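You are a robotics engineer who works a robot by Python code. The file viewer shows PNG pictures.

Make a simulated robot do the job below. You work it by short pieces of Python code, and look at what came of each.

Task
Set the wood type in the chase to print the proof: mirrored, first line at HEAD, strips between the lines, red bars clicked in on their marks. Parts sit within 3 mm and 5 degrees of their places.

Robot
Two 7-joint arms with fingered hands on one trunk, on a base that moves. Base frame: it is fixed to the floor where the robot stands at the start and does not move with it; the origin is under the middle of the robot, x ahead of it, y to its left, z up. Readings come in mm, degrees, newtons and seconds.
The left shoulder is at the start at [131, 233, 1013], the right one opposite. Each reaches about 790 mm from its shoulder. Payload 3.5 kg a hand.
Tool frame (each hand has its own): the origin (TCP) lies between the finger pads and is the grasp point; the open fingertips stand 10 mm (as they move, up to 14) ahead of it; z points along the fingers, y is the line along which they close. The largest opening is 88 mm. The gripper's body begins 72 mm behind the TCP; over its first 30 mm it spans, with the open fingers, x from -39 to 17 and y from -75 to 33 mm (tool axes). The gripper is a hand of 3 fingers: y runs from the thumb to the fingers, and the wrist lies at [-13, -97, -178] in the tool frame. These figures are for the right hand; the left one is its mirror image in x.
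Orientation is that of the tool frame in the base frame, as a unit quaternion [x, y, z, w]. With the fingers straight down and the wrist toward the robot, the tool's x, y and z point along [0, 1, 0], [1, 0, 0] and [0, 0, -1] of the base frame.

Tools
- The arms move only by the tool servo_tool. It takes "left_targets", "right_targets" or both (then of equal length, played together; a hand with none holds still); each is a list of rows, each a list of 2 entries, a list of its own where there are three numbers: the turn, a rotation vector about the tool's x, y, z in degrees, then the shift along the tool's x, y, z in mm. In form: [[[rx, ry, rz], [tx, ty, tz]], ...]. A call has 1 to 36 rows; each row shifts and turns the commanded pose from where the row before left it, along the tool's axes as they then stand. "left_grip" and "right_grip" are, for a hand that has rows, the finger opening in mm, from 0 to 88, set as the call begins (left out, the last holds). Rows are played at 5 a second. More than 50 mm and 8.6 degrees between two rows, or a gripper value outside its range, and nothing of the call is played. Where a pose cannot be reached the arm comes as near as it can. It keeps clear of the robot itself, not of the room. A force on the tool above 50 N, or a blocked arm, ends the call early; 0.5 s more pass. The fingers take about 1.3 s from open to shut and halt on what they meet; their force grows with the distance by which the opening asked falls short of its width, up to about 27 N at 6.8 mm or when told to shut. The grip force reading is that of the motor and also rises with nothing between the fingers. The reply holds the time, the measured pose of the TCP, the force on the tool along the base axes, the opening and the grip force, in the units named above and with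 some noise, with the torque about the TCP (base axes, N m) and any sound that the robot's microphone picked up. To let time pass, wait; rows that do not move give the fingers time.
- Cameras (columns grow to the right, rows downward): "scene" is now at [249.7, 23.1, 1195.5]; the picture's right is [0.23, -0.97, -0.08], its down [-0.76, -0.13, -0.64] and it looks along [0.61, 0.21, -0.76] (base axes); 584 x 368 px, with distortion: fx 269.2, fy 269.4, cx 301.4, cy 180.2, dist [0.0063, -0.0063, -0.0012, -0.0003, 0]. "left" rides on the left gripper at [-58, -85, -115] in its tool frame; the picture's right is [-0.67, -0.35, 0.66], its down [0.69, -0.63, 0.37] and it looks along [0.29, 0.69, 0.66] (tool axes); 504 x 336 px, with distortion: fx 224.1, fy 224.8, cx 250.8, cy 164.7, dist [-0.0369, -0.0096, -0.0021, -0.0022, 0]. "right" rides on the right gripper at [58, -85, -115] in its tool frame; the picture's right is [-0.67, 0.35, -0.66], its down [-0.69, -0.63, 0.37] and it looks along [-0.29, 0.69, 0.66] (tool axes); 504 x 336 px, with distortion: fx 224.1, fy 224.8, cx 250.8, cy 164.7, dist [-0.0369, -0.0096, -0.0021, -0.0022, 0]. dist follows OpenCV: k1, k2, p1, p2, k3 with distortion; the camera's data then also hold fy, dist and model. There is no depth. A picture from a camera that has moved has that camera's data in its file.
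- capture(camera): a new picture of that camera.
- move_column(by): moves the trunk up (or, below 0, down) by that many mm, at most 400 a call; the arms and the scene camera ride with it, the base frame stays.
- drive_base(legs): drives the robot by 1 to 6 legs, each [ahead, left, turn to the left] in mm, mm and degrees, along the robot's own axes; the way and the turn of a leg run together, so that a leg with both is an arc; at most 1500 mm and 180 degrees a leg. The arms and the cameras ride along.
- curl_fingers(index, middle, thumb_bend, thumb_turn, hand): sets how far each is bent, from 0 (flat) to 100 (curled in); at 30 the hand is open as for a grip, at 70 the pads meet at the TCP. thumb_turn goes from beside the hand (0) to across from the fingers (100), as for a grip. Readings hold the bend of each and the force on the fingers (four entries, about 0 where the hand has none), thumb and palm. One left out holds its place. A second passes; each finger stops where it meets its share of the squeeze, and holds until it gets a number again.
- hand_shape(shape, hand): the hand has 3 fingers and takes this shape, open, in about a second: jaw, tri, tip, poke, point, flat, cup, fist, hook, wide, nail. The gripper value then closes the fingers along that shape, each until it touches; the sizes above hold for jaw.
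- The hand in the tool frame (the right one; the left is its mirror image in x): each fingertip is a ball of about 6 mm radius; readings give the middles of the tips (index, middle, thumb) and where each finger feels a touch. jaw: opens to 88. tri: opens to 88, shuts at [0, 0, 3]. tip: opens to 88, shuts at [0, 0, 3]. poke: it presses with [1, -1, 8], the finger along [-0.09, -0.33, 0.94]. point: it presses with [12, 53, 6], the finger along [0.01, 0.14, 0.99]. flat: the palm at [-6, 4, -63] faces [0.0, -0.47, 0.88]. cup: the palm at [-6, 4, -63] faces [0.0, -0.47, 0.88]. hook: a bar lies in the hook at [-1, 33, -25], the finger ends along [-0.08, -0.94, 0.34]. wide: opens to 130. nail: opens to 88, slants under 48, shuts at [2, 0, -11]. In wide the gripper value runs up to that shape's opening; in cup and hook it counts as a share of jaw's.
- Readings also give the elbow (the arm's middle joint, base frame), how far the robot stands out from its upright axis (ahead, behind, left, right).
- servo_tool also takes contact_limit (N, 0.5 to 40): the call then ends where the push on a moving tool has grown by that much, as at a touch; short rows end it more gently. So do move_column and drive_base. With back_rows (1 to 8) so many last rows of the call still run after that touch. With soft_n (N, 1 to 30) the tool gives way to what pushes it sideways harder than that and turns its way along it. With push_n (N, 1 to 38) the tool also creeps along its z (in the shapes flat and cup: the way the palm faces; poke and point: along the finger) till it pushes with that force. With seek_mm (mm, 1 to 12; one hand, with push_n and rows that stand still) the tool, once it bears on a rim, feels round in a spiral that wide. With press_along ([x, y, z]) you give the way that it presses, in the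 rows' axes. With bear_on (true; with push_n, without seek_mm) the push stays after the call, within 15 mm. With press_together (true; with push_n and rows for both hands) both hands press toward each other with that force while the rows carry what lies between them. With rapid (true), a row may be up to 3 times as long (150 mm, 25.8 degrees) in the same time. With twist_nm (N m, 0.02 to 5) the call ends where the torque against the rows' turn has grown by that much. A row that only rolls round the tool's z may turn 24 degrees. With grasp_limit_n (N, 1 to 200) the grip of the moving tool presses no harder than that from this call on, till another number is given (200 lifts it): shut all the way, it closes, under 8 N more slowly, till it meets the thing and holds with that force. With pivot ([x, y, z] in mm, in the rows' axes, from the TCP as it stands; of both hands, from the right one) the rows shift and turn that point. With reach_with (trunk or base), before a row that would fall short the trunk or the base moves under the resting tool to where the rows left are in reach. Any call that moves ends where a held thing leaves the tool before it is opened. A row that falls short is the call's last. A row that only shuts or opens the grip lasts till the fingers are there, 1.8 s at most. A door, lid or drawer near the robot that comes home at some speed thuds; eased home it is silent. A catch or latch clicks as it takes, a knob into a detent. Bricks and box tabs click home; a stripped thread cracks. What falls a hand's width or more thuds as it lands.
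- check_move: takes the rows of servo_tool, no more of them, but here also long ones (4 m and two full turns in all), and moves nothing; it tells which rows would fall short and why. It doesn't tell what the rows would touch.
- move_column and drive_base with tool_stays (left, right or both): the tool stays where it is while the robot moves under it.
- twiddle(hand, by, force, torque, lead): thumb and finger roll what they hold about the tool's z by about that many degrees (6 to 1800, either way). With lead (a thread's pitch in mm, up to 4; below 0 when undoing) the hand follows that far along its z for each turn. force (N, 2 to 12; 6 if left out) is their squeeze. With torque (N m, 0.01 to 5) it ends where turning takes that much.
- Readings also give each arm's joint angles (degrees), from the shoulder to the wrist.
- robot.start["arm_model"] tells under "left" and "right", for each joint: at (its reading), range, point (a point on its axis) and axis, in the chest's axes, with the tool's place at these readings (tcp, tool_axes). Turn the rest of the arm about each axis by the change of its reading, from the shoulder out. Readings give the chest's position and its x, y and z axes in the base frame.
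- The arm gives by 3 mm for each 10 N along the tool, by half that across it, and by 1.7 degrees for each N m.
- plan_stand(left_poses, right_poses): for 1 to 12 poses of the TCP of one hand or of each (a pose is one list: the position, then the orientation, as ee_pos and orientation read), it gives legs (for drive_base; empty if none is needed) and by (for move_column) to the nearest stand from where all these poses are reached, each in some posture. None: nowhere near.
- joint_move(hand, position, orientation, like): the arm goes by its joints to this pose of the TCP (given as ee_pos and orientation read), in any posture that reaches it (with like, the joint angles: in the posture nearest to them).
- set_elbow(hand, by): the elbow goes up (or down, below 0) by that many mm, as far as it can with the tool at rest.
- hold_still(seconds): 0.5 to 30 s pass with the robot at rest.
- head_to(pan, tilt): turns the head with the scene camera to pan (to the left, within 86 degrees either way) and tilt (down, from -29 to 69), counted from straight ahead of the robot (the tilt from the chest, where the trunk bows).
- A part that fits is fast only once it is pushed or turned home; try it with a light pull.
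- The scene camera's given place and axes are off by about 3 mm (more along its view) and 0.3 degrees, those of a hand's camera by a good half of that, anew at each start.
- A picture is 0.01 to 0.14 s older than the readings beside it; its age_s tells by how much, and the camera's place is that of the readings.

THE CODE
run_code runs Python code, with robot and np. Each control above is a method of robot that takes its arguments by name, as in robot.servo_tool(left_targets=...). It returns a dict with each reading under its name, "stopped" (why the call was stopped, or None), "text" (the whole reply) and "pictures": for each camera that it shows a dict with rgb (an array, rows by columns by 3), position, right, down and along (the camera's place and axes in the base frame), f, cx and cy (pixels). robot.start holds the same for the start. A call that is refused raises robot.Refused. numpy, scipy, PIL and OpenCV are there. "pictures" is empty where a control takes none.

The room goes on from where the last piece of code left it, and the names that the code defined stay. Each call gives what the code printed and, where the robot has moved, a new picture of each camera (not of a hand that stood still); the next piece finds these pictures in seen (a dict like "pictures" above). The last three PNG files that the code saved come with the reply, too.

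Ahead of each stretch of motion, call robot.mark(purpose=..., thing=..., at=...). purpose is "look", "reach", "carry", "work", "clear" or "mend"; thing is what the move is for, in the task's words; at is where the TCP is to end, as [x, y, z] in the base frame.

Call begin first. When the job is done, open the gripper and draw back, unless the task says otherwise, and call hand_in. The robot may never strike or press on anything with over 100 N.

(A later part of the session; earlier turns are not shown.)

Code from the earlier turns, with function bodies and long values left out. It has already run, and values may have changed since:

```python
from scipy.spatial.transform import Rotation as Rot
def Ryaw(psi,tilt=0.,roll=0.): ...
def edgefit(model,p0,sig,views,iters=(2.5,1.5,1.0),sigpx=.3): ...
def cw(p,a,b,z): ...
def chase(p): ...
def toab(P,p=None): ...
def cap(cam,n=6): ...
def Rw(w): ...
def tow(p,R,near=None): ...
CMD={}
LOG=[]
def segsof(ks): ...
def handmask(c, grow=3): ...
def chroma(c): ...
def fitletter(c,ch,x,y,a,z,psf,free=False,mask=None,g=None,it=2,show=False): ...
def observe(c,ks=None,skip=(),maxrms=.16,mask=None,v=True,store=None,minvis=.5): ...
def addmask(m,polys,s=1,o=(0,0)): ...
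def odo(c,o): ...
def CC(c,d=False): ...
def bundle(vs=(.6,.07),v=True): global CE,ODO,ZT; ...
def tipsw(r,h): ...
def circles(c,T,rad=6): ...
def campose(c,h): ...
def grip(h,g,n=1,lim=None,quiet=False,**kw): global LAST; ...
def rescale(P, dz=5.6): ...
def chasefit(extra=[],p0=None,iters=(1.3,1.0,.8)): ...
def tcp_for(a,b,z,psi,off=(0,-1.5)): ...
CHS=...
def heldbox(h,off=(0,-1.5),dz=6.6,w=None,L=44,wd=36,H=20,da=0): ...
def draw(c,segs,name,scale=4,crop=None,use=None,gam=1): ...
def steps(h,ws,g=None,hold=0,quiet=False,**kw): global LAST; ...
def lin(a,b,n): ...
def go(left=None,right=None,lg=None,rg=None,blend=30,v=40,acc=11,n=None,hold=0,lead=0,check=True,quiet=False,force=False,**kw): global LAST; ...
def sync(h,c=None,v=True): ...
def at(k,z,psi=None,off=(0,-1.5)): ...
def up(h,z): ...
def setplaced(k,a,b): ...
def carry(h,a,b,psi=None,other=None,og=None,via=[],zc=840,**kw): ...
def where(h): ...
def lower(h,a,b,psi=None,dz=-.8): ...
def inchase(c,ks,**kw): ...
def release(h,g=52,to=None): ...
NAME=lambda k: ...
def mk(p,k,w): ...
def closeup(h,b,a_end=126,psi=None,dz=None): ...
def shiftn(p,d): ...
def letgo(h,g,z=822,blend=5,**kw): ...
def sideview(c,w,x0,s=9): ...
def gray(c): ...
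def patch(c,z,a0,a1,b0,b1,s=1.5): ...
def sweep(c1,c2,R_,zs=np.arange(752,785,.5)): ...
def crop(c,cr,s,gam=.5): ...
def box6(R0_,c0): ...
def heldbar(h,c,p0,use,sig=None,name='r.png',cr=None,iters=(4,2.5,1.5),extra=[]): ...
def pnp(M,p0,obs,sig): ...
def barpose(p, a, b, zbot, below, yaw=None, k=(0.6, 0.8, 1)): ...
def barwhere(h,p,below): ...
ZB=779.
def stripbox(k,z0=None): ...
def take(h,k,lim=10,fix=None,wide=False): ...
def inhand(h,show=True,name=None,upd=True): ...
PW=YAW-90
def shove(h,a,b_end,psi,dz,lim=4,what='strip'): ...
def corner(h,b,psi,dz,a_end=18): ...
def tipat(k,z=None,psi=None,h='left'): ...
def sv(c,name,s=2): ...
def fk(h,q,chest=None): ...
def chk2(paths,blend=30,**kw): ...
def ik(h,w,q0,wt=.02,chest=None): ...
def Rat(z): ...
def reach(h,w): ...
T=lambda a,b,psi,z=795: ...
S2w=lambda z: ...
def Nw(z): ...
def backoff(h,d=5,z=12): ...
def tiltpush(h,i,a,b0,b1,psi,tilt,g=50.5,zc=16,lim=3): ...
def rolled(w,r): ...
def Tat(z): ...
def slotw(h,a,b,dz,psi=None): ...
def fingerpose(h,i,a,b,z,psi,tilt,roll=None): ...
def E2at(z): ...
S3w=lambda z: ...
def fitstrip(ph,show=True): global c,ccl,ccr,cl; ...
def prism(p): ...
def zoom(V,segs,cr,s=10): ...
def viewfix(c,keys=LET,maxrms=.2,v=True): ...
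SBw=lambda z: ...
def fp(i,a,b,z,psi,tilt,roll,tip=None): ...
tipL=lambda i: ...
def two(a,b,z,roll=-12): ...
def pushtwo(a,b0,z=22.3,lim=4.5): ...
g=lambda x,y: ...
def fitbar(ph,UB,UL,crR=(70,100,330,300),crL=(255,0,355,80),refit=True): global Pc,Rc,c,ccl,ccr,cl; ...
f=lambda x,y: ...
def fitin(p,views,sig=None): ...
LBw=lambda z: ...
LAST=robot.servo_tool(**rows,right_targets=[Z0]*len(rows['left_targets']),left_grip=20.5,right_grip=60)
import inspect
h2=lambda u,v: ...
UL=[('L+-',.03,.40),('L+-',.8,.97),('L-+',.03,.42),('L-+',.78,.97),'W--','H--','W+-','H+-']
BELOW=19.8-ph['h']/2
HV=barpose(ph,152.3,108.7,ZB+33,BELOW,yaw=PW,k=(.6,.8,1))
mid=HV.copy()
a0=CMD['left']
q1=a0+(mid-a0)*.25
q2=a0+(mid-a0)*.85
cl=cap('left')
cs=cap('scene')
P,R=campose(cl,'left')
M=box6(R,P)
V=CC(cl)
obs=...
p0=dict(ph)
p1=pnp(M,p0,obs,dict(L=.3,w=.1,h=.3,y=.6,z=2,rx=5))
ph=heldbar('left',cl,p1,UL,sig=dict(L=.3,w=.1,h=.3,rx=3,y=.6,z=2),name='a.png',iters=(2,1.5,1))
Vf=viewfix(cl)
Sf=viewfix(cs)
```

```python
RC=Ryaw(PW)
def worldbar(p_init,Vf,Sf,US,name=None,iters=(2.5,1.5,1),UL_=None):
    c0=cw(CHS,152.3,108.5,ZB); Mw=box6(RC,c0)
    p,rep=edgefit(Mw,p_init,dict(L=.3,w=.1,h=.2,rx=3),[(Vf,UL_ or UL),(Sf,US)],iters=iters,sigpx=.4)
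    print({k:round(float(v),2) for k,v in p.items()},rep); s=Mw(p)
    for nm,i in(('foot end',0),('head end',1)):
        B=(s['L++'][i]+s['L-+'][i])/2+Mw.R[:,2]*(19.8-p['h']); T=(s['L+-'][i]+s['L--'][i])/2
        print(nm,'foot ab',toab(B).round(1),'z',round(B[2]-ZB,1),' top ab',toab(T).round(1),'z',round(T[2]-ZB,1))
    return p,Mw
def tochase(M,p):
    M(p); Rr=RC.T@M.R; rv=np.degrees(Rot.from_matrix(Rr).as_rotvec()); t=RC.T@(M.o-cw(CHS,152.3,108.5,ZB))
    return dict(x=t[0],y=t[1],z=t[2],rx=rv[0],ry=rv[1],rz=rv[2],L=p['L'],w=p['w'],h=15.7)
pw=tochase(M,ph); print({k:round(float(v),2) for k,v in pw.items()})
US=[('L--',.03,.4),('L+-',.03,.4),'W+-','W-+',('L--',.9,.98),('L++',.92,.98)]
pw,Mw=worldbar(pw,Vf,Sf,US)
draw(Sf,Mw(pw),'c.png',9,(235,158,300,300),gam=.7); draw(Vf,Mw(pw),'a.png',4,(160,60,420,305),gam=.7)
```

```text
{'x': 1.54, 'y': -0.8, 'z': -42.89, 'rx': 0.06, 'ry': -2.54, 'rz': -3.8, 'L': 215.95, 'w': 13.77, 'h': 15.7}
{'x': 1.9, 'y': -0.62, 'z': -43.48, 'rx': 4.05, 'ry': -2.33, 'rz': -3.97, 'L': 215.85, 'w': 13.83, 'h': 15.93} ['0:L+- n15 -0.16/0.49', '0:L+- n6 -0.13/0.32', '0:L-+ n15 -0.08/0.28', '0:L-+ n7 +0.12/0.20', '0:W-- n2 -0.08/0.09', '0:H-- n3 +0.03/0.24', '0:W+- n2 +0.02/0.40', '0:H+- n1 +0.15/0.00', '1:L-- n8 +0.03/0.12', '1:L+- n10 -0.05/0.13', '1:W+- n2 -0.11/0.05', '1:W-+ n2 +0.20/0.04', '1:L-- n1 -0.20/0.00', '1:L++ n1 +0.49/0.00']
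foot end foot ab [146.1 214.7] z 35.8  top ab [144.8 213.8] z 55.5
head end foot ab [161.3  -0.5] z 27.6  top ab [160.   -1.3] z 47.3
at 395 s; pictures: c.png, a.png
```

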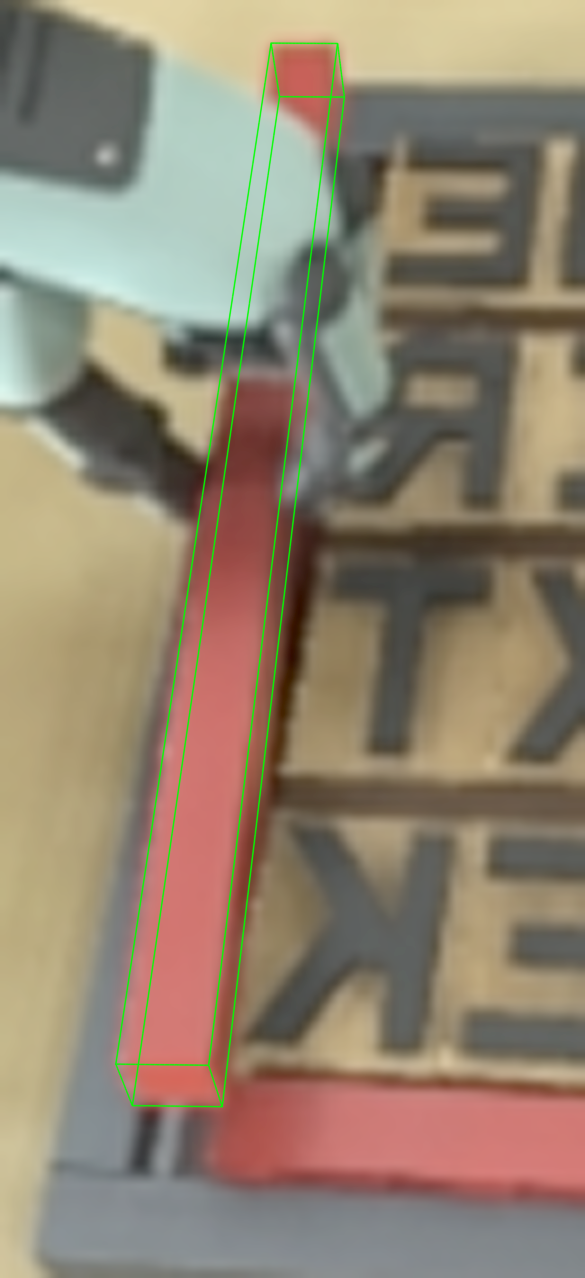

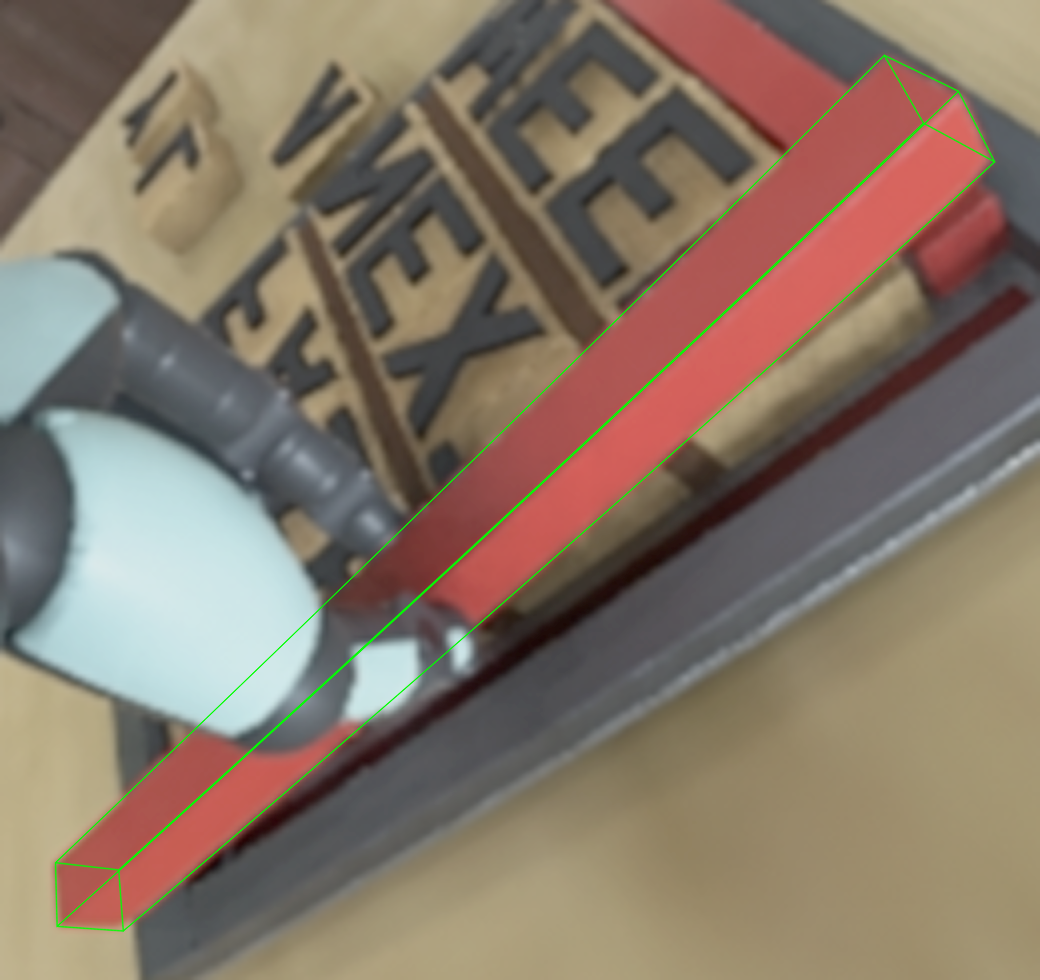

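```python
def fixpose(pw,Mw,b,a,zfoot,krx=.4,kz=1,ky=1):
    Mw(pw); Rb,ob=Mw.R.copy(),Mw.o.copy()
    Rd=RC@Rot.from_rotvec(np.radians([pw['rx']*(1-krx),pw['ry']*(1-ky),pw['rz']*(1-kz)])).as_matrix()
    od=cw(CHS,a,b,ZB+zfoot+19.8-pw['h']/2)
    dR=Rd@Rb.T; w=CMD['left']; Pn=od+dR@(w[:3]-ob); Rn=dR@Rw(w)
    return tow(Pn,Rn,near=w[3])
T1=fixpose(pw,Mw,108.5,152.3,25); print(T1.round(2),(T1-CMD['left']).round(2))
mk('carry','LB',T1)
steps('left',lin(CMD['left'],T1,4),hold=1)
sync('left')
cl=cap('left'); cs=cap('scene'); Vf=viewfix(cl); Sf=viewfix(cs)
pw2=dict(pw); pw2.update(x=0,y=0,z=-(25+19.8-7.9),ry=0,rz=0,rx=2)
draw(Sf,Mw(pw2),'c.png',9,(235,158,300,300),gam=.7); draw(Vf,Mw(pw2),'a.png',4,(160,60,430,305),gam=.7)
```

```text
[524.72 320.29 821.25 -79.62  -2.76   2.89] [-2.02 -0.72 -6.68 -4.02 -1.77  2.13]
t 396.7 stopped: None
  left [524.7 319.2 819.9] psi -79.74 tilt [-3.12  2.71] F [-0.5, 0.0, -0.7] gap 11.3 gf 11.7 ff [10.2, 0.0, 0.1, 0.1, 10.3, 0.1] tips [[-1.1, 10.0, 3.3], [6.6, -1.5, -49.0], [-2.1, -11.0, 2.3]] q [103.0, 90.7, -88.2, 127.1, 125.7, -42.9, -23.2]
  >> left_touch: [[-2.8, 7.1, 2.9], -, [-2.7, -7.2, 1.6]]
sync left [524.56 319.29 820.27 -79.67  -3.13   2.67] cam-ee [-0.29  0.18  0.73] meas-cmd [-0.17 -1.   -0.98 -0.06 -0.37 -0.21]
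left ['N2', 'E4', 'X', 'W', 'E3', 'E2'] [-0.21  0.15  0.25 -0.02  0.03  0.02] rms 0.57
scene ['Z', 'I1', 'N1', 'E1', 'F', 'A', 'I2', 'N2', 'E4', 'X', 'T', 'W', 'E3', 'E2'] [-0.15  0.13  0.1   0.02  0.05  0.06] rms 0.57
at 397 s; pictures: scene, left, c.png, a.png
```

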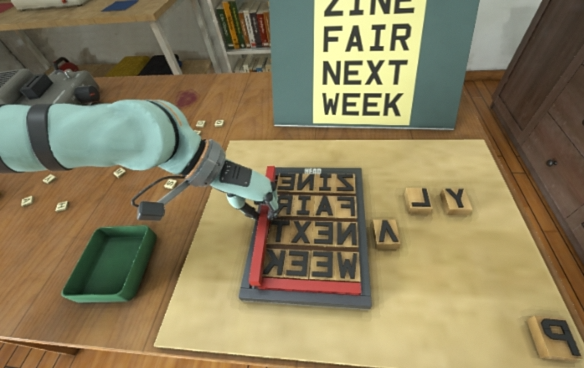

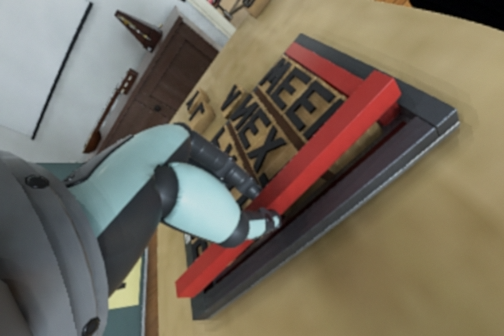

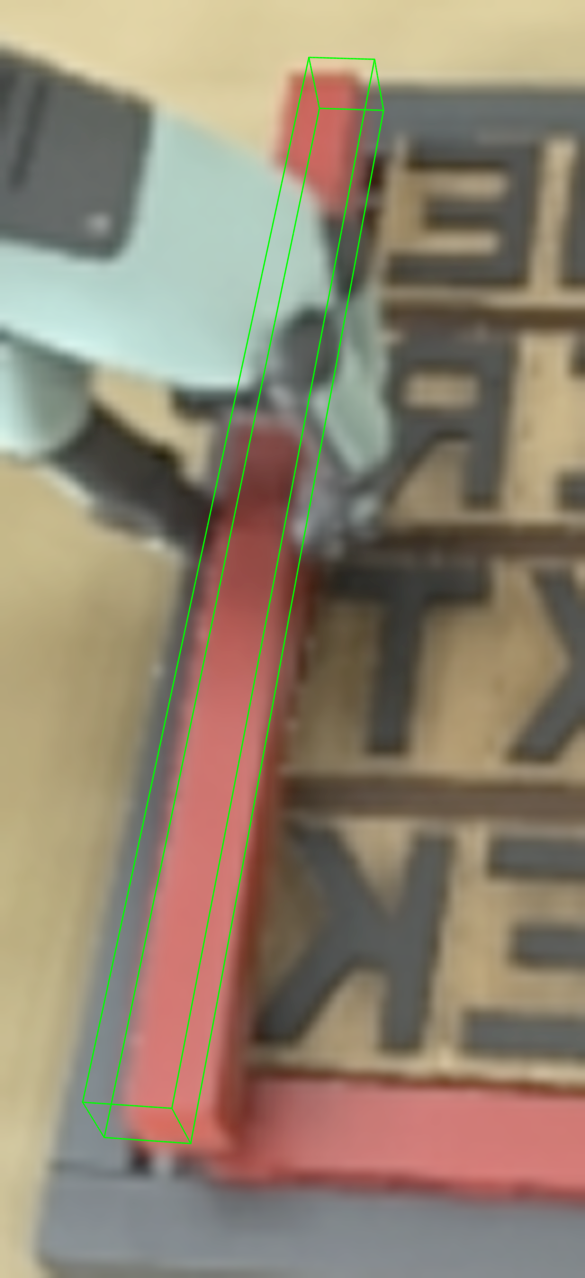

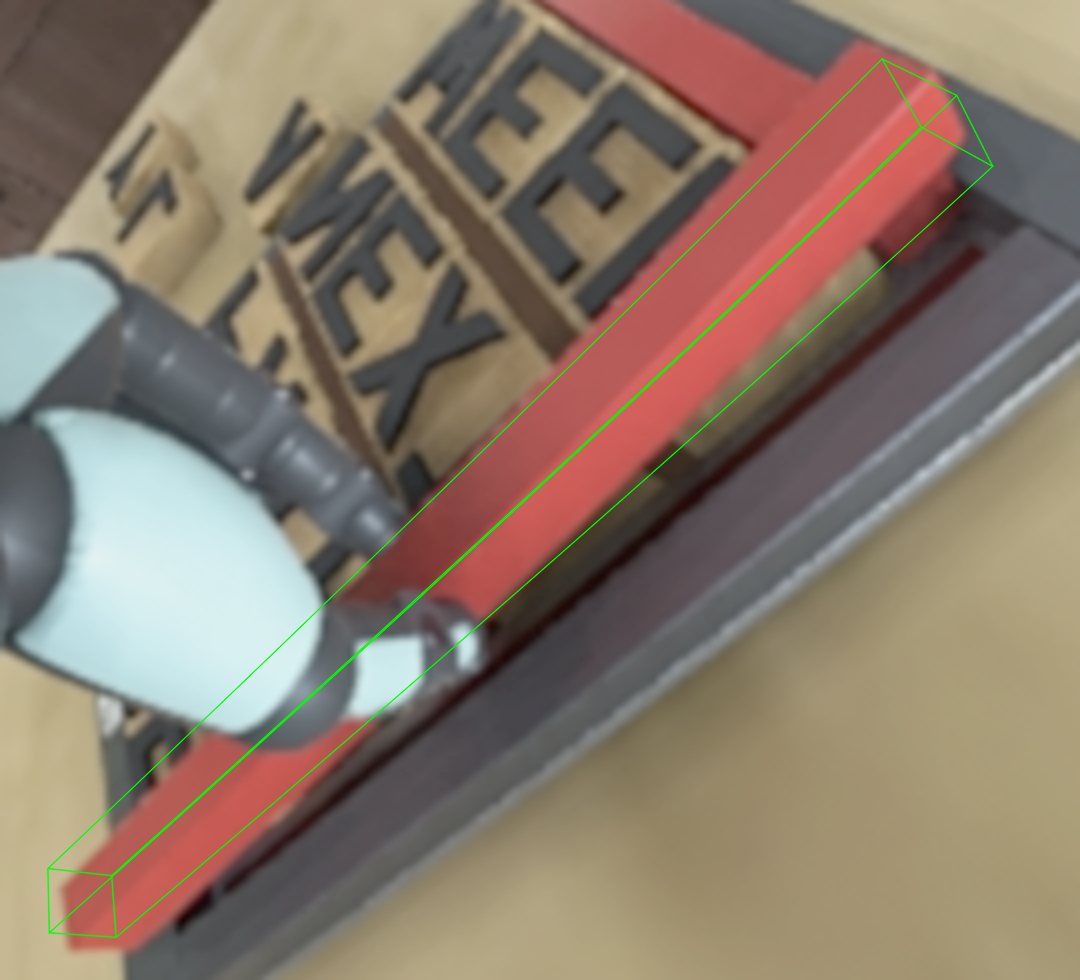

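```python
def c4(u,v): return np.array([160+(u+.5)/4-.5,60+(v+.5)/4-.5])
obs=[(Vf,'L+-',0,c4(860,40)),(Vf,'L--',0,c4(935,72)),(Vf,'L-+',0,c4(968,135)),(Vf,'L+-',1,c4(61,887)),(Vf,'L--',1,c4(68,950)),(Vf,'L-+',1,c4(133,950))]
c9=lambda u,v: np.array([235+(u+.5)/9-.5,158+(v+.5)/9-.5])
obs+=[(Sf,'L--',1,c9(291,75)),(Sf,'L+-',1,c9(357,75)),(Sf,'L--',0,c9(128,1122)),(Sf,'L++',0,c9(236,1150))]
p1=pnp(Mw,pw2,obs,dict(L=.3,w=.1,h=.2,rx=3)); print({k:round(float(v),2) for k,v in p1.items()})
pw,Mw=worldbar(p1,Vf,Sf,US,iters=(2,1.5,1))
draw(Sf,Mw(pw),'c.png',9,(235,158,300,300),gam=.7); draw(Vf,Mw(pw),'a.png',4,(160,60,430,305),gam=.7)
print(toab(tipsw(LAST,'left')).round(1),(tipsw(LAST,'left')[:,2]-ZB).round(1))
```

```text
{'x': -1.84, 'y': 1.39, 'z': -35.06, 'rx': -0.27, 'ry': -0.29, 'rz': -2.97, 'L': 215.91, 'w': 13.81, 'h': 15.81}
{'x': -1.55, 'y': 0.95, 'z': -35.52, 'rx': 2.02, 'ry': -0.75, 'rz': -2.78, 'L': 215.81, 'w': 13.83, 'h': 15.98} ['0:L+- n16 +0.05/0.28', '0:L+- n6 -0.28/0.28', '0:L-+ n16 -0.02/0.33', '0:L-+ n7 +0.17/0.19', '0:W-- n1 -0.63/0.00', '0:H-- n3 -0.06/0.25', '0:W+- n2 +0.20/0.13', '0:H+- n2 +0.42/0.30', '1:L-- n10 +0.08/0.14', '1:L+- n10 -0.04/0.07', '1:W+- n2 -0.13/0.07', '1:W-+ n2 +0.42/0.08', '1:L-- n2 -0.05/0.05', '1:L++ n2 +0.01/0.80']
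foot end foot ab [146.5 218. ] z 25.0  top ab [145.8 217.7] z 44.8
head end foot ab [157.    2.4] z 22.4  top ab [156.3   2.2] z 42.2
[[141.4 110. ]
 [155.9 105.3]
 [162.3 111.7]] [38.1 90.  37.9]
at 397 s; pictures: c.png, a.png
```

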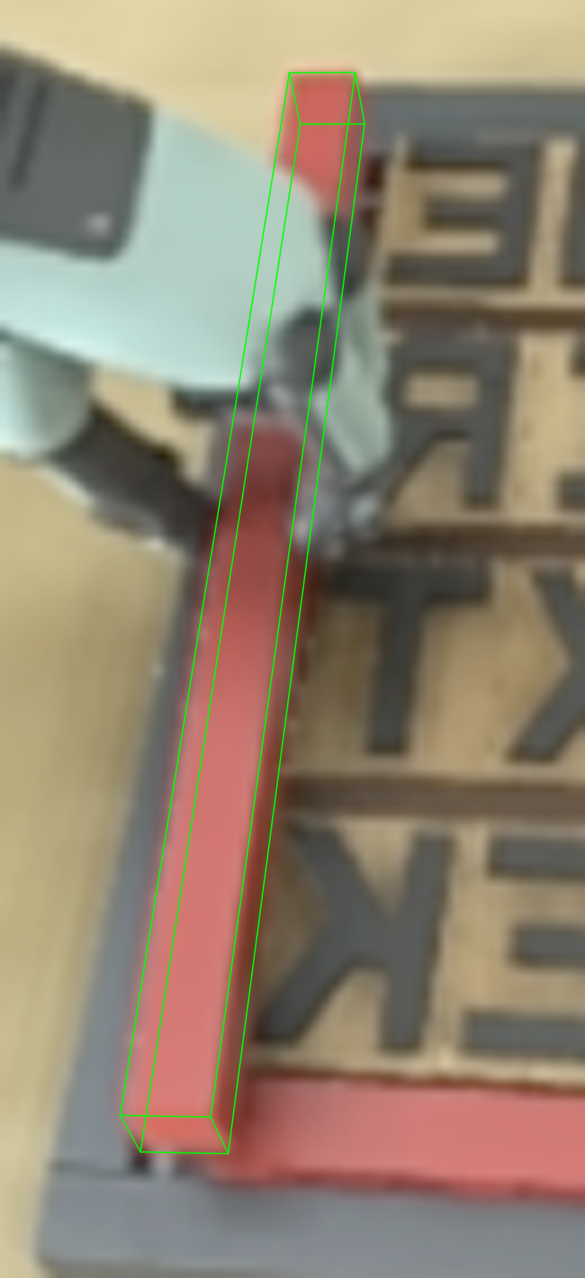

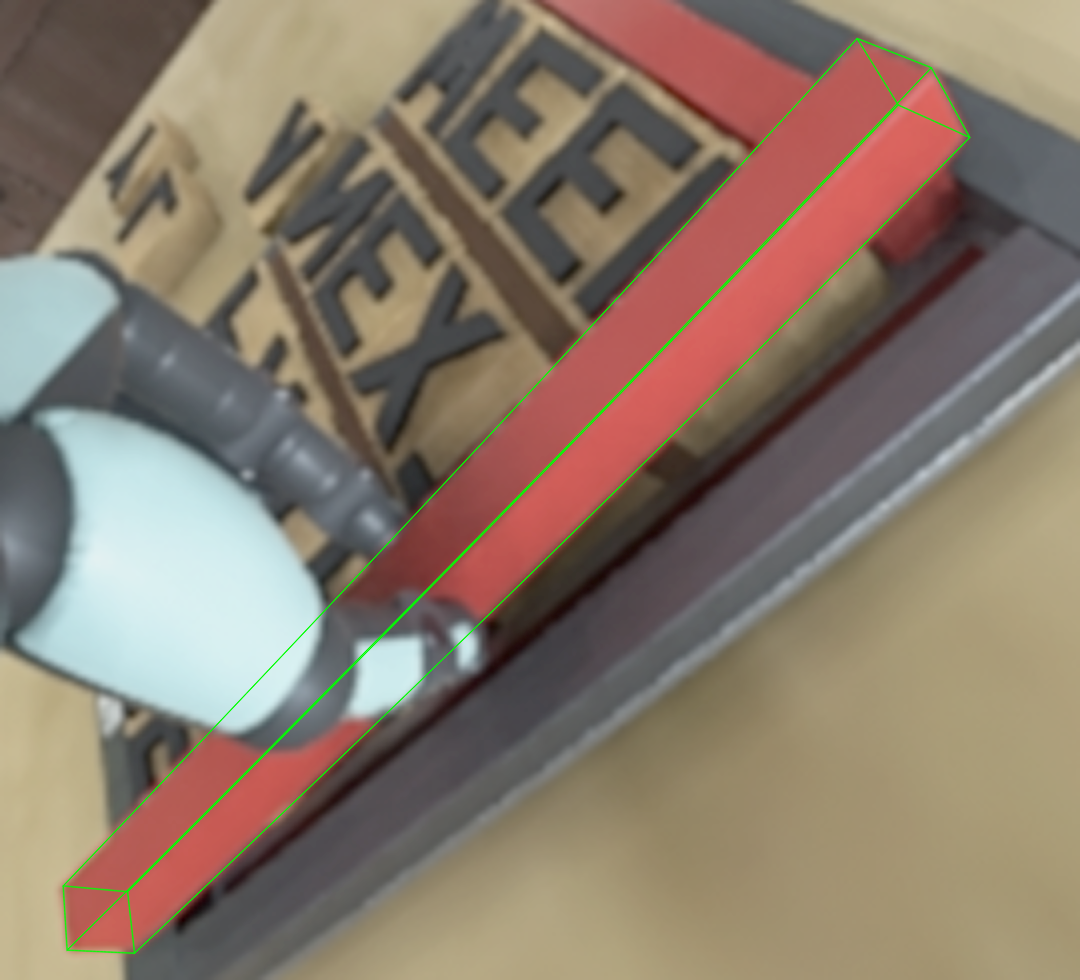

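```python
T2=fixpose(pw,Mw,108.5,152.3,24,krx=0,kz=1.05,ky=.8); print(T2.round(2),(T2-CMD['left']).round(2))
steps('left',lin(CMD['left'],T2,5),hold=1)
sync('left')
cl=cap('left'); cs=cap('scene'); Vf=viewfix(cl); Sf=viewfix(cs)
pw2=dict(pw); pw2.update(x=0,y=0,z=-(24+19.8-7.9),ry=0,rz=0,rx=2)
draw(Sf,Mw(pw2),'c.png',9,(235,158,300,300),gam=.7); draw(Vf,Mw(pw2),'a.png',4,(160,60,430,305),gam=.7)
```

```text
[525.92 320.42 820.56 -82.62  -3.14   3.22] [ 1.36  1.13  0.29 -2.94 -0.01  0.55]
t 398.1 stopped: None
  left [526.2 321.  820.8] psi -82.63 tilt [-3.09  3.36] F [-0.6, 0.0, -1.5] gap 11.7 gf 12.5 ff [10.6, 0.0, 0.0, 0.0, 10.6, 0.1] tips [[-1.1, 10.0, 3.3], [6.6, -1.5, -49.0], [-1.2, -11.1, 2.3]] q [105.1, 90.7, -90.1, 126.4, 129.3, -43.9, -28.4]
  >> left_touch: [[-0.6, 6.9, 2.8], -, [-1.4, -7.5, 2.0]]
sync left [525.32 320.81 820.81 -82.63  -3.03   3.35] cam-ee [-1.77 -0.39  0.03] meas-cmd [-0.6   0.38  0.26 -0.02  0.11  0.13]
left ['N2', 'E4', 'X', 'W', 'E3', 'E2'] [-0.59  0.38 -0.04 -0.02  0.    0.03] rms 0.56
scene ['Z', 'I1', 'N1', 'E1', 'F', 'A', 'I2', 'N2', 'E4', 'X', 'T', 'W', 'E3', 'E2', 'K'] [-0.13  0.06  0.13  0.03  0.05  0.07] rms 0.59
at 398 s; pictures: scene, left, c.png, a.png
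```

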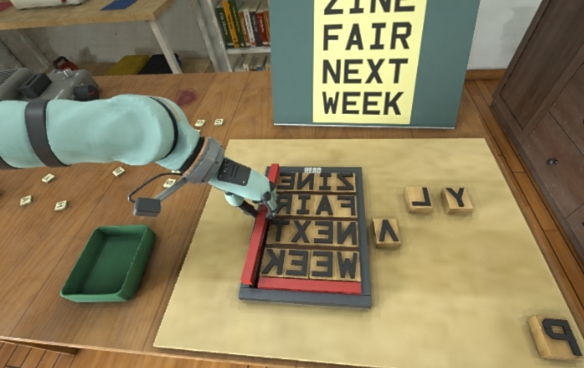

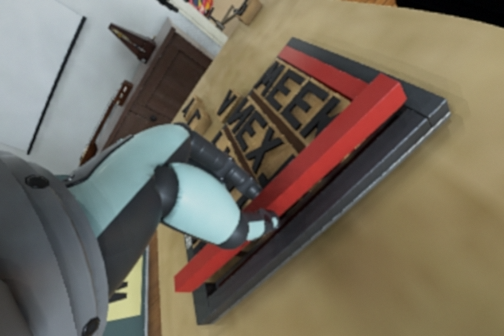

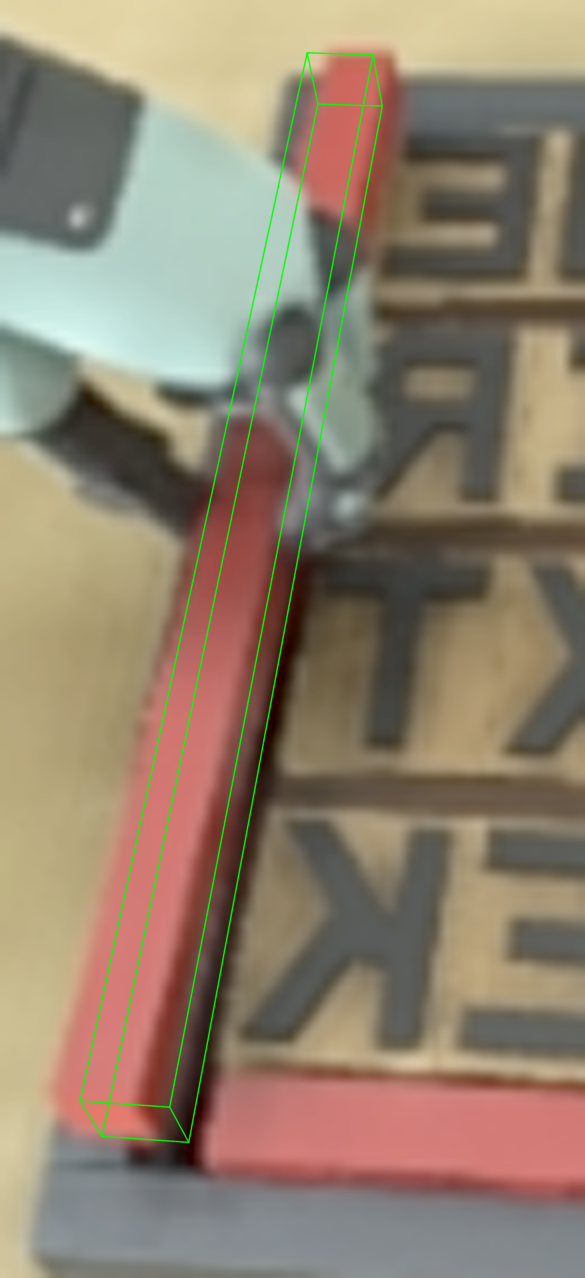

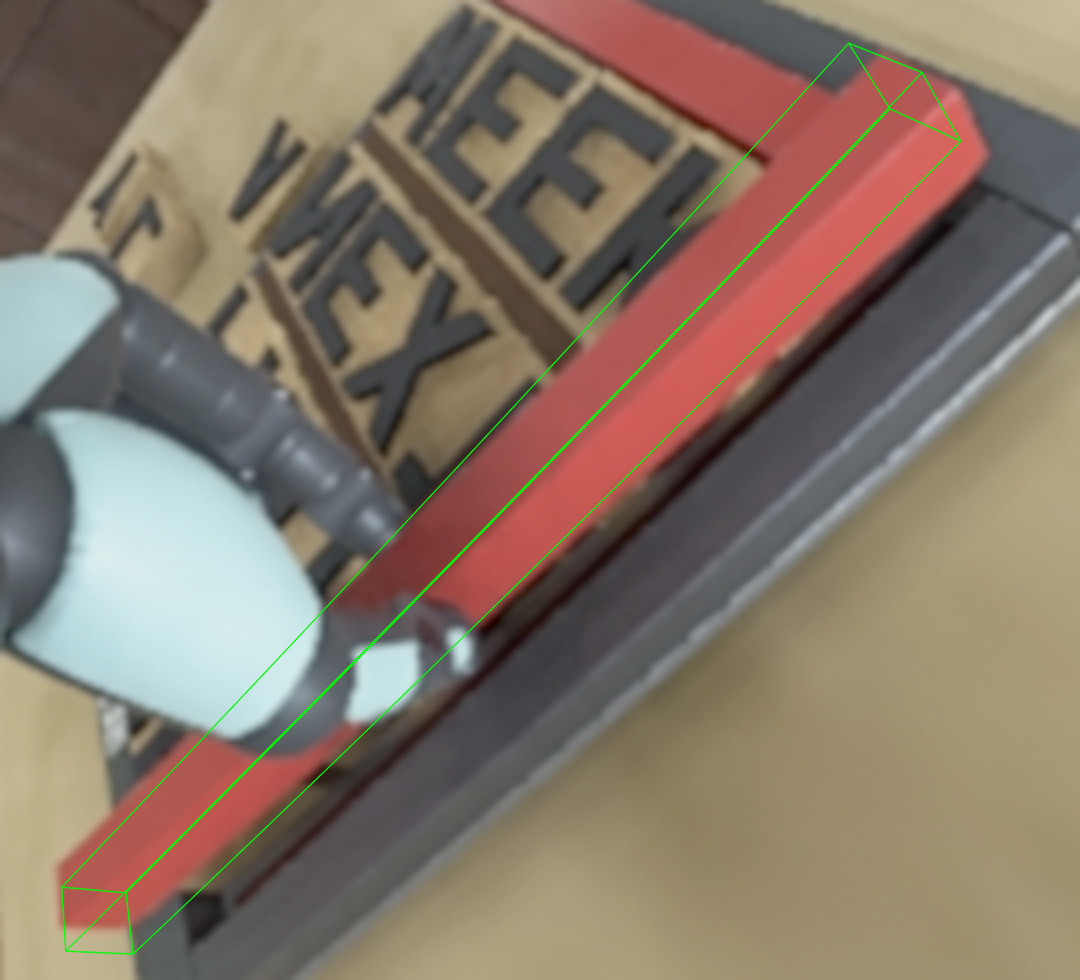

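```python
obs=[(Vf,'L+-',0,c4(885,53)),(Vf,'L--',0,c4(960,88)),(Vf,'L-+',0,c4(989,152)),(Vf,'L+-',1,c4(56,866)),(Vf,'L--',1,c4(61,926)),(Vf,'L-+',1,c4(126,927))]
obs+=[(Sf,'L--',1,c9(329,50)),(Sf,'L+-',1,c9(394,50)),(Sf,'L--',0,c9(51,1105)),(Sf,'L++',0,c9(156,1145))]
p1=pnp(Mw,pw2,obs,dict(L=.3,w=.1,h=.2,rx=3)); print({k:round(float(v),2) for k,v in p1.items()})
pw,Mw=worldbar(p1,Vf,Sf,US,iters=(2,1.5,1))
draw(Sf,Mw(pw),'c.png',9,(235,158,300,300),gam=.7); draw(Vf,Mw(pw),'a.png',4,(160,60,430,305),gam=.7)
for i in range(4):
    r=robot.capture(camera='left'); print(r.get('time'),r.get('left_fingertips'),r.get('left_bend'))
for c_,r in LOG[-6:]: print(r['time'],r['left_fingertips'],r['left_bend'],r.get('left_touch'))
```

```text
{'x': -0.84, 'y': -0.0, 'z': -36.12, 'rx': -0.71, 'ry': 0.57, 'rz': 2.61, 'L': 215.9, 'w': 13.78, 'h': 15.85}
{'x': -0.52, 'y': -0.27, 'z': -36.17, 'rx': 1.82, 'ry': 0.47, 'rz': 2.68, 'L': 215.72, 'w': 13.8, 'h': 16.27} ['0:L+- n16 -0.18/0.41', '0:L+- n6 -0.02/0.38', '0:L-+ n15 -0.00/0.31', '0:L-+ n6 +0.01/0.16', '0:W-- n2 +0.05/0.14', '0:H-- n3 +0.02/0.26', '0:W+- n2 -0.13/0.04', '0:H+- n2 +0.26/0.17', '1:L-- n8 -0.23/0.11', '1:L+- n10 +0.11/0.08', '1:W+- n2 +0.13/0.07', '1:W-+ n2 +0.38/0.24', '1:L-- n2 +0.13/0.10', '1:L++ n2 +0.44/0.20']
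foot end foot ab [158.  216.7] z 23.7  top ab [157.4 216.8] z 43.5
head end foot ab [147.9   1.2] z 25.3  top ab [147.3   1.4] z 45.1
None None None
None None None
None None None
None None None
388.5 [[0.2, 16.2, 2.6], [8.3, -2.9, -39.5], [0.2, -16.5, 1.8]] [61.0, 93.0, 60.0, 100.0] None
390.0 [[-2.5, 9.6, 3.2], [7.3, -3.1, -43.9], [0.4, -11.8, 1.6]] [67.0, 96.0, 65.0, 100.0] [[-2.0, 6.7, 2.7], None, [-0.1, -7.3, 2.0]]
391.5 [[-2.5, 9.6, 3.2], [6.6, -2.8, -48.1], [0.4, -11.8, 1.6]] [67.0, 100.0, 65.0, 100.0] [[-1.3, 6.6, 3.2], None, [-0.5, -7.7, 2.3]]
395.4 [[-1.1, 10.0, 3.3], [6.6, -1.5, -49.0], [-1.6, -10.6, 2.3]] [67.0, 100.0, 65.0, 100.0] [[-1.1, 7.2, 2.5], None, [-0.8, -6.8, 2.2]]
396.7 [[-1.1, 10.0, 3.3], [6.6, -1.5, -49.0], [-2.1, -11.0, 2.3]] [67.0, 100.0, 65.0, 100.0] [[-2.8, 7.1, 2.9], None, [-2.7, -7.2, 1.6]]
398.1 [[-1.1, 10.0, 3.3], [6.6, -1.5, -49.0], [-1.2, -11.1, 2.3]] [67.0, 100.0, 65.0, 100.0] [[-0.6, 6.9, 2.8], None, [-1.4, -7.5, 2.0]]
at 398 s; pictures: c.png, a.png
```

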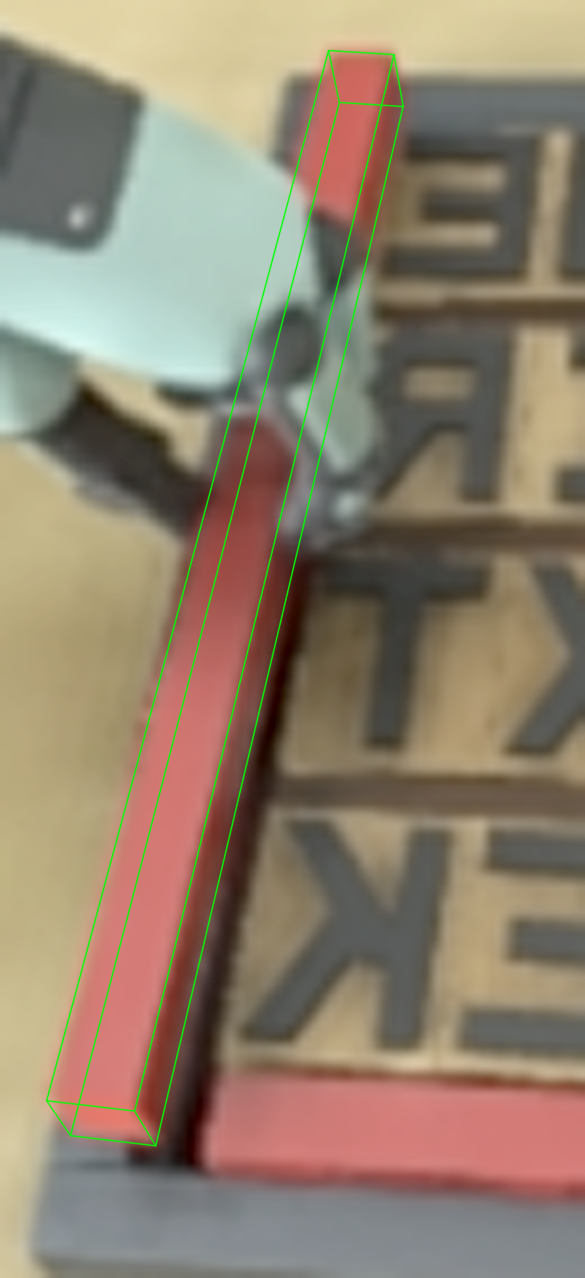

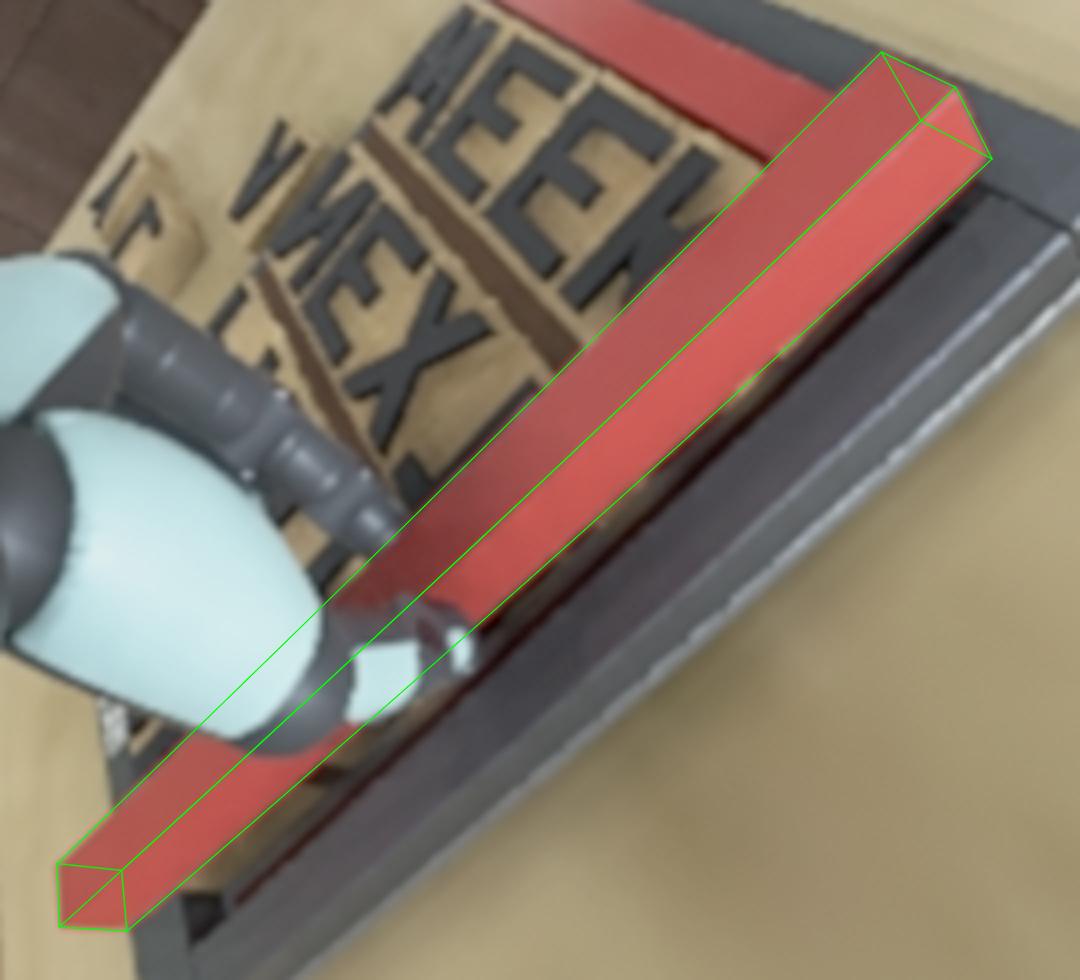

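```python
T3=fixpose(pw,Mw,108.5,152.4,21,krx=0,kz=1.7/2.68,ky=.8); print(T3.round(2),(T3-CMD['left']).round(2))
a0=CMD['left'].copy(); ws=[]
for f,g in((.25,0),(.55,.1),(.85,.35),(1,.7),(1,1)):
    w=a0+(T3-a0)*f; w[2]=a0[2]+(T3[2]-a0[2])*g; ws.append(w)
steps('left',ws,hold=1)
sync('left')
cl=cap('left'); cs=cap('scene'); Vf=viewfix(cl); Sf=viewfix(cs)
pw2=dict(pw); pw2.update(x=0,y=0,z=-(21+19.8-7.9),ry=0,rz=0,rx=2)
draw(Sf,Mw(pw2),'c.png',9,(235,158,300,300),gam=.7); draw(Vf,Mw(pw2),'a.png',4,(160,60,430,305),gam=.7)
```

```text
[525.87 320.73 817.31 -80.92  -3.03   3.  ] [ 0.56 -0.08 -3.51  1.72 -0.   -0.35]
t 399.5 stopped: None
  left [526.2 321.1 818.8] psi -81.00 tilt [-2.99  2.87] F [0.8, 0.3, -0.9] gap 11.7 gf 12.8 ff [10.5, 0.0, 0.1, 0.1, 10.6, 0.1] tips [[-1.1, 10.0, 3.3], [6.6, -1.5, -49.0], [-1.2, -11.1, 2.3]] q [105.0, 90.5, -90.6, 126.4, 127.9, -43.0, -26.4]
  >> left_touch: [[-0.7, 7.5, 3.3], -, [-1.5, -7.3, 1.8]]
sync left [526.1  321.17 818.06 -80.94  -3.     2.76] cam-ee [-0.21  0.15 -1.48] meas-cmd [ 0.22  0.44  0.75 -0.02  0.03 -0.24]
left ['N2', 'E4', 'X', 'W', 'E3', 'E2'] [-0.95 -0.29 -0.25  0.    0.    0.01] rms 0.63
scene ['Z', 'I1', 'N1', 'E1', 'F', 'A', 'I2', 'N2', 'E4', 'X', 'T', 'W', 'E3', 'E2', 'K'] [-0.14  0.13  0.02  0.02  0.04  0.06] rms 0.58
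at 399 s; pictures: scene, left, c.png, a.png
```

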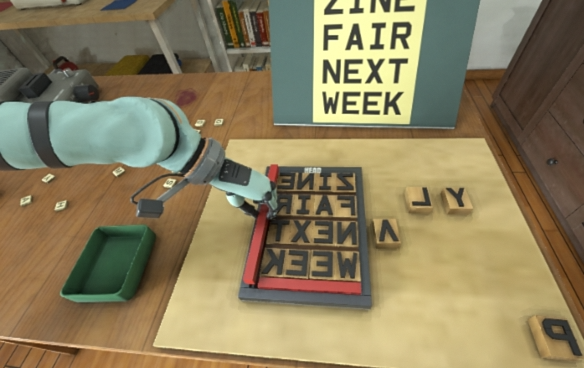

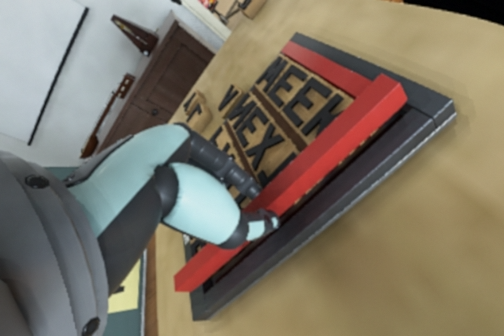

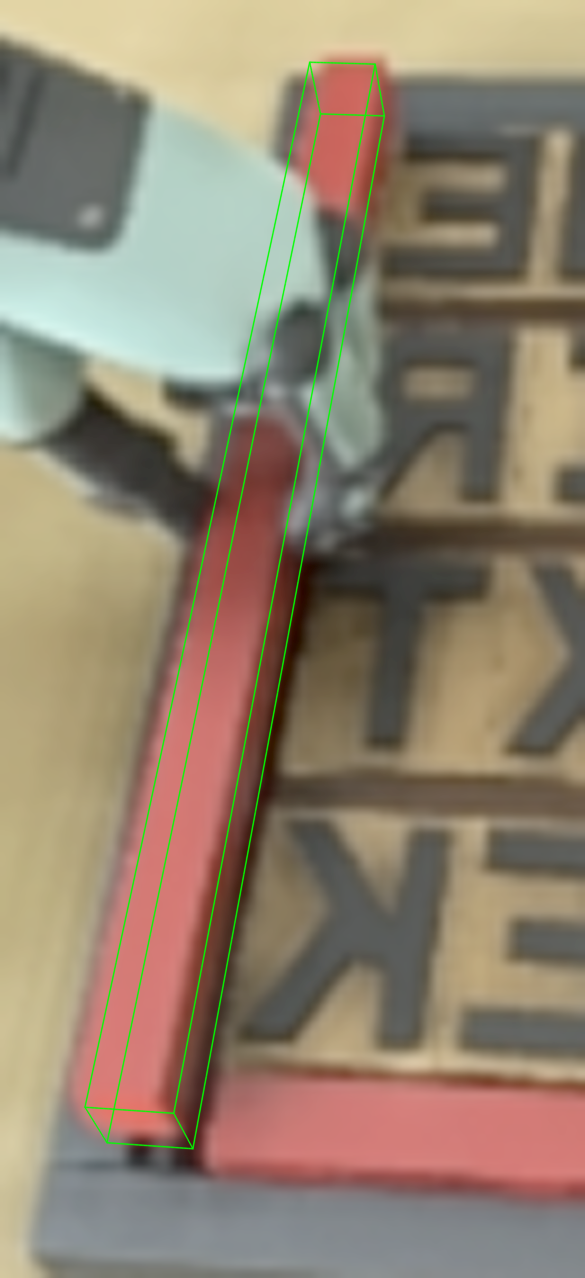

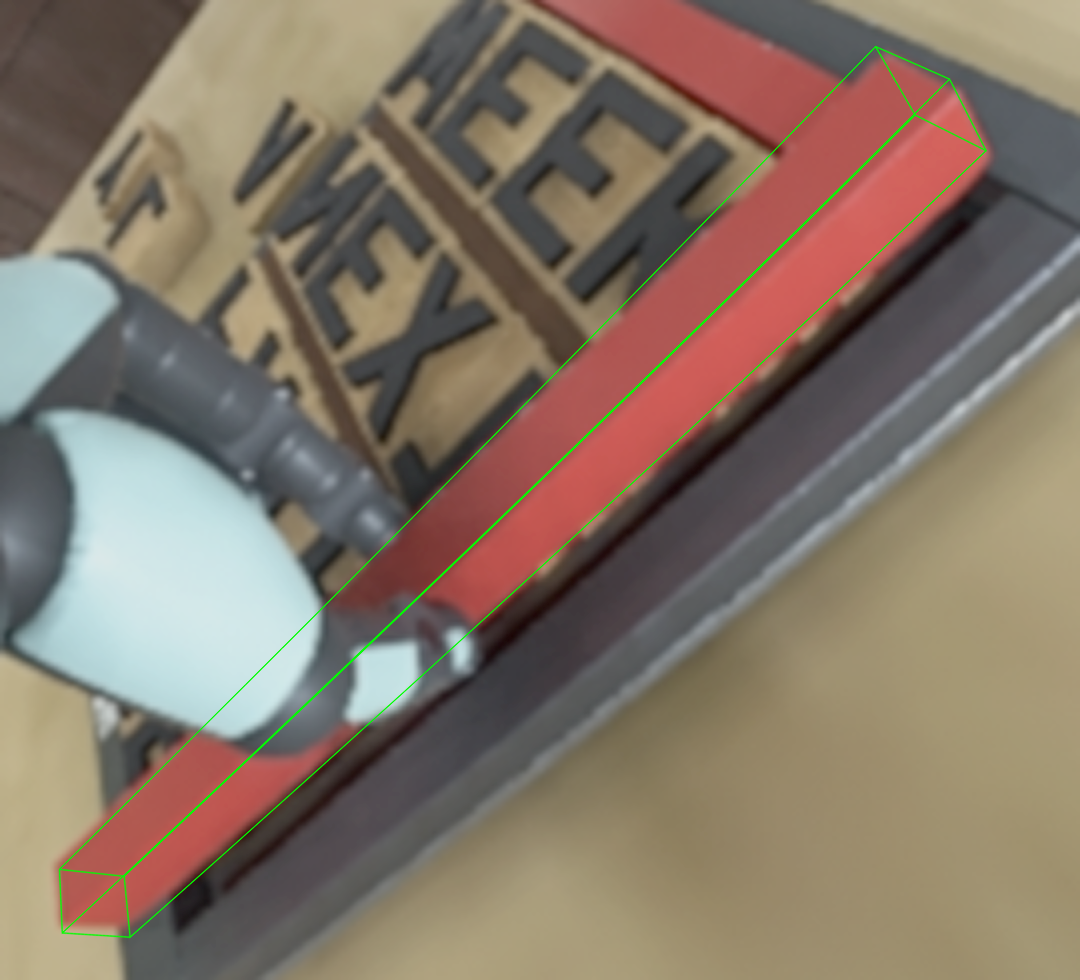

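```python
p1=dict(pw); p1.update(x=.3,y=-.5,z=-33.8,ry=0,rz=1.1)
pw,Mw=worldbar(p1,Vf,Sf,US,iters=(2.5,1.5,1))
draw(Sf,Mw(pw),'c.png',9,(235,158,300,300),gam=.7); draw(Vf,Mw(pw),'a.png',4,(160,60,430,305),gam=.7)
print(toab(tipsw(LAST,'left')).round(1),(tipsw(LAST,'left')[:,2]-ZB).round(1))
```

```text
{'x': 0.81, 'y': -0.26, 'z': -33.07, 'rx': 1.91, 'ry': -0.14, 'rz': 1.34, 'L': 215.74, 'w': 13.86, 'h': 16.67} ['0:L+- n16 -0.12/0.41', '0:L+- n6 -0.02/0.37', '0:L-+ n16 +0.22/0.46', '0:L-+ n7 -0.03/0.20', '0:W-- n3 -0.25/0.36', '0:H-- n3 +0.01/0.28', '0:W+- n2 -0.10/0.01', '0:H+- n2 +0.13/0.46', '1:L-- n9 -0.06/0.38', '1:L+- n10 -0.05/0.05', '1:W+- n2 +0.31/0.08', '1:W-+ n2 +0.66/0.06', '1:L-- n2 +0.02/0.21', '1:L++ n1 +0.24/0.00']
foot end foot ab [155.5 215.6] z 21.9  top ab [154.8 215.5] z 41.7
head end foot ab [150.4  -0.1] z 21.3  top ab [149.8  -0.2] z 41.1
[[143.  108.5]
 [157.3 103.6]
 [164.2 108.8]] [37.  88.9 36.9]
at 399 s; pictures: c.png, a.png
```

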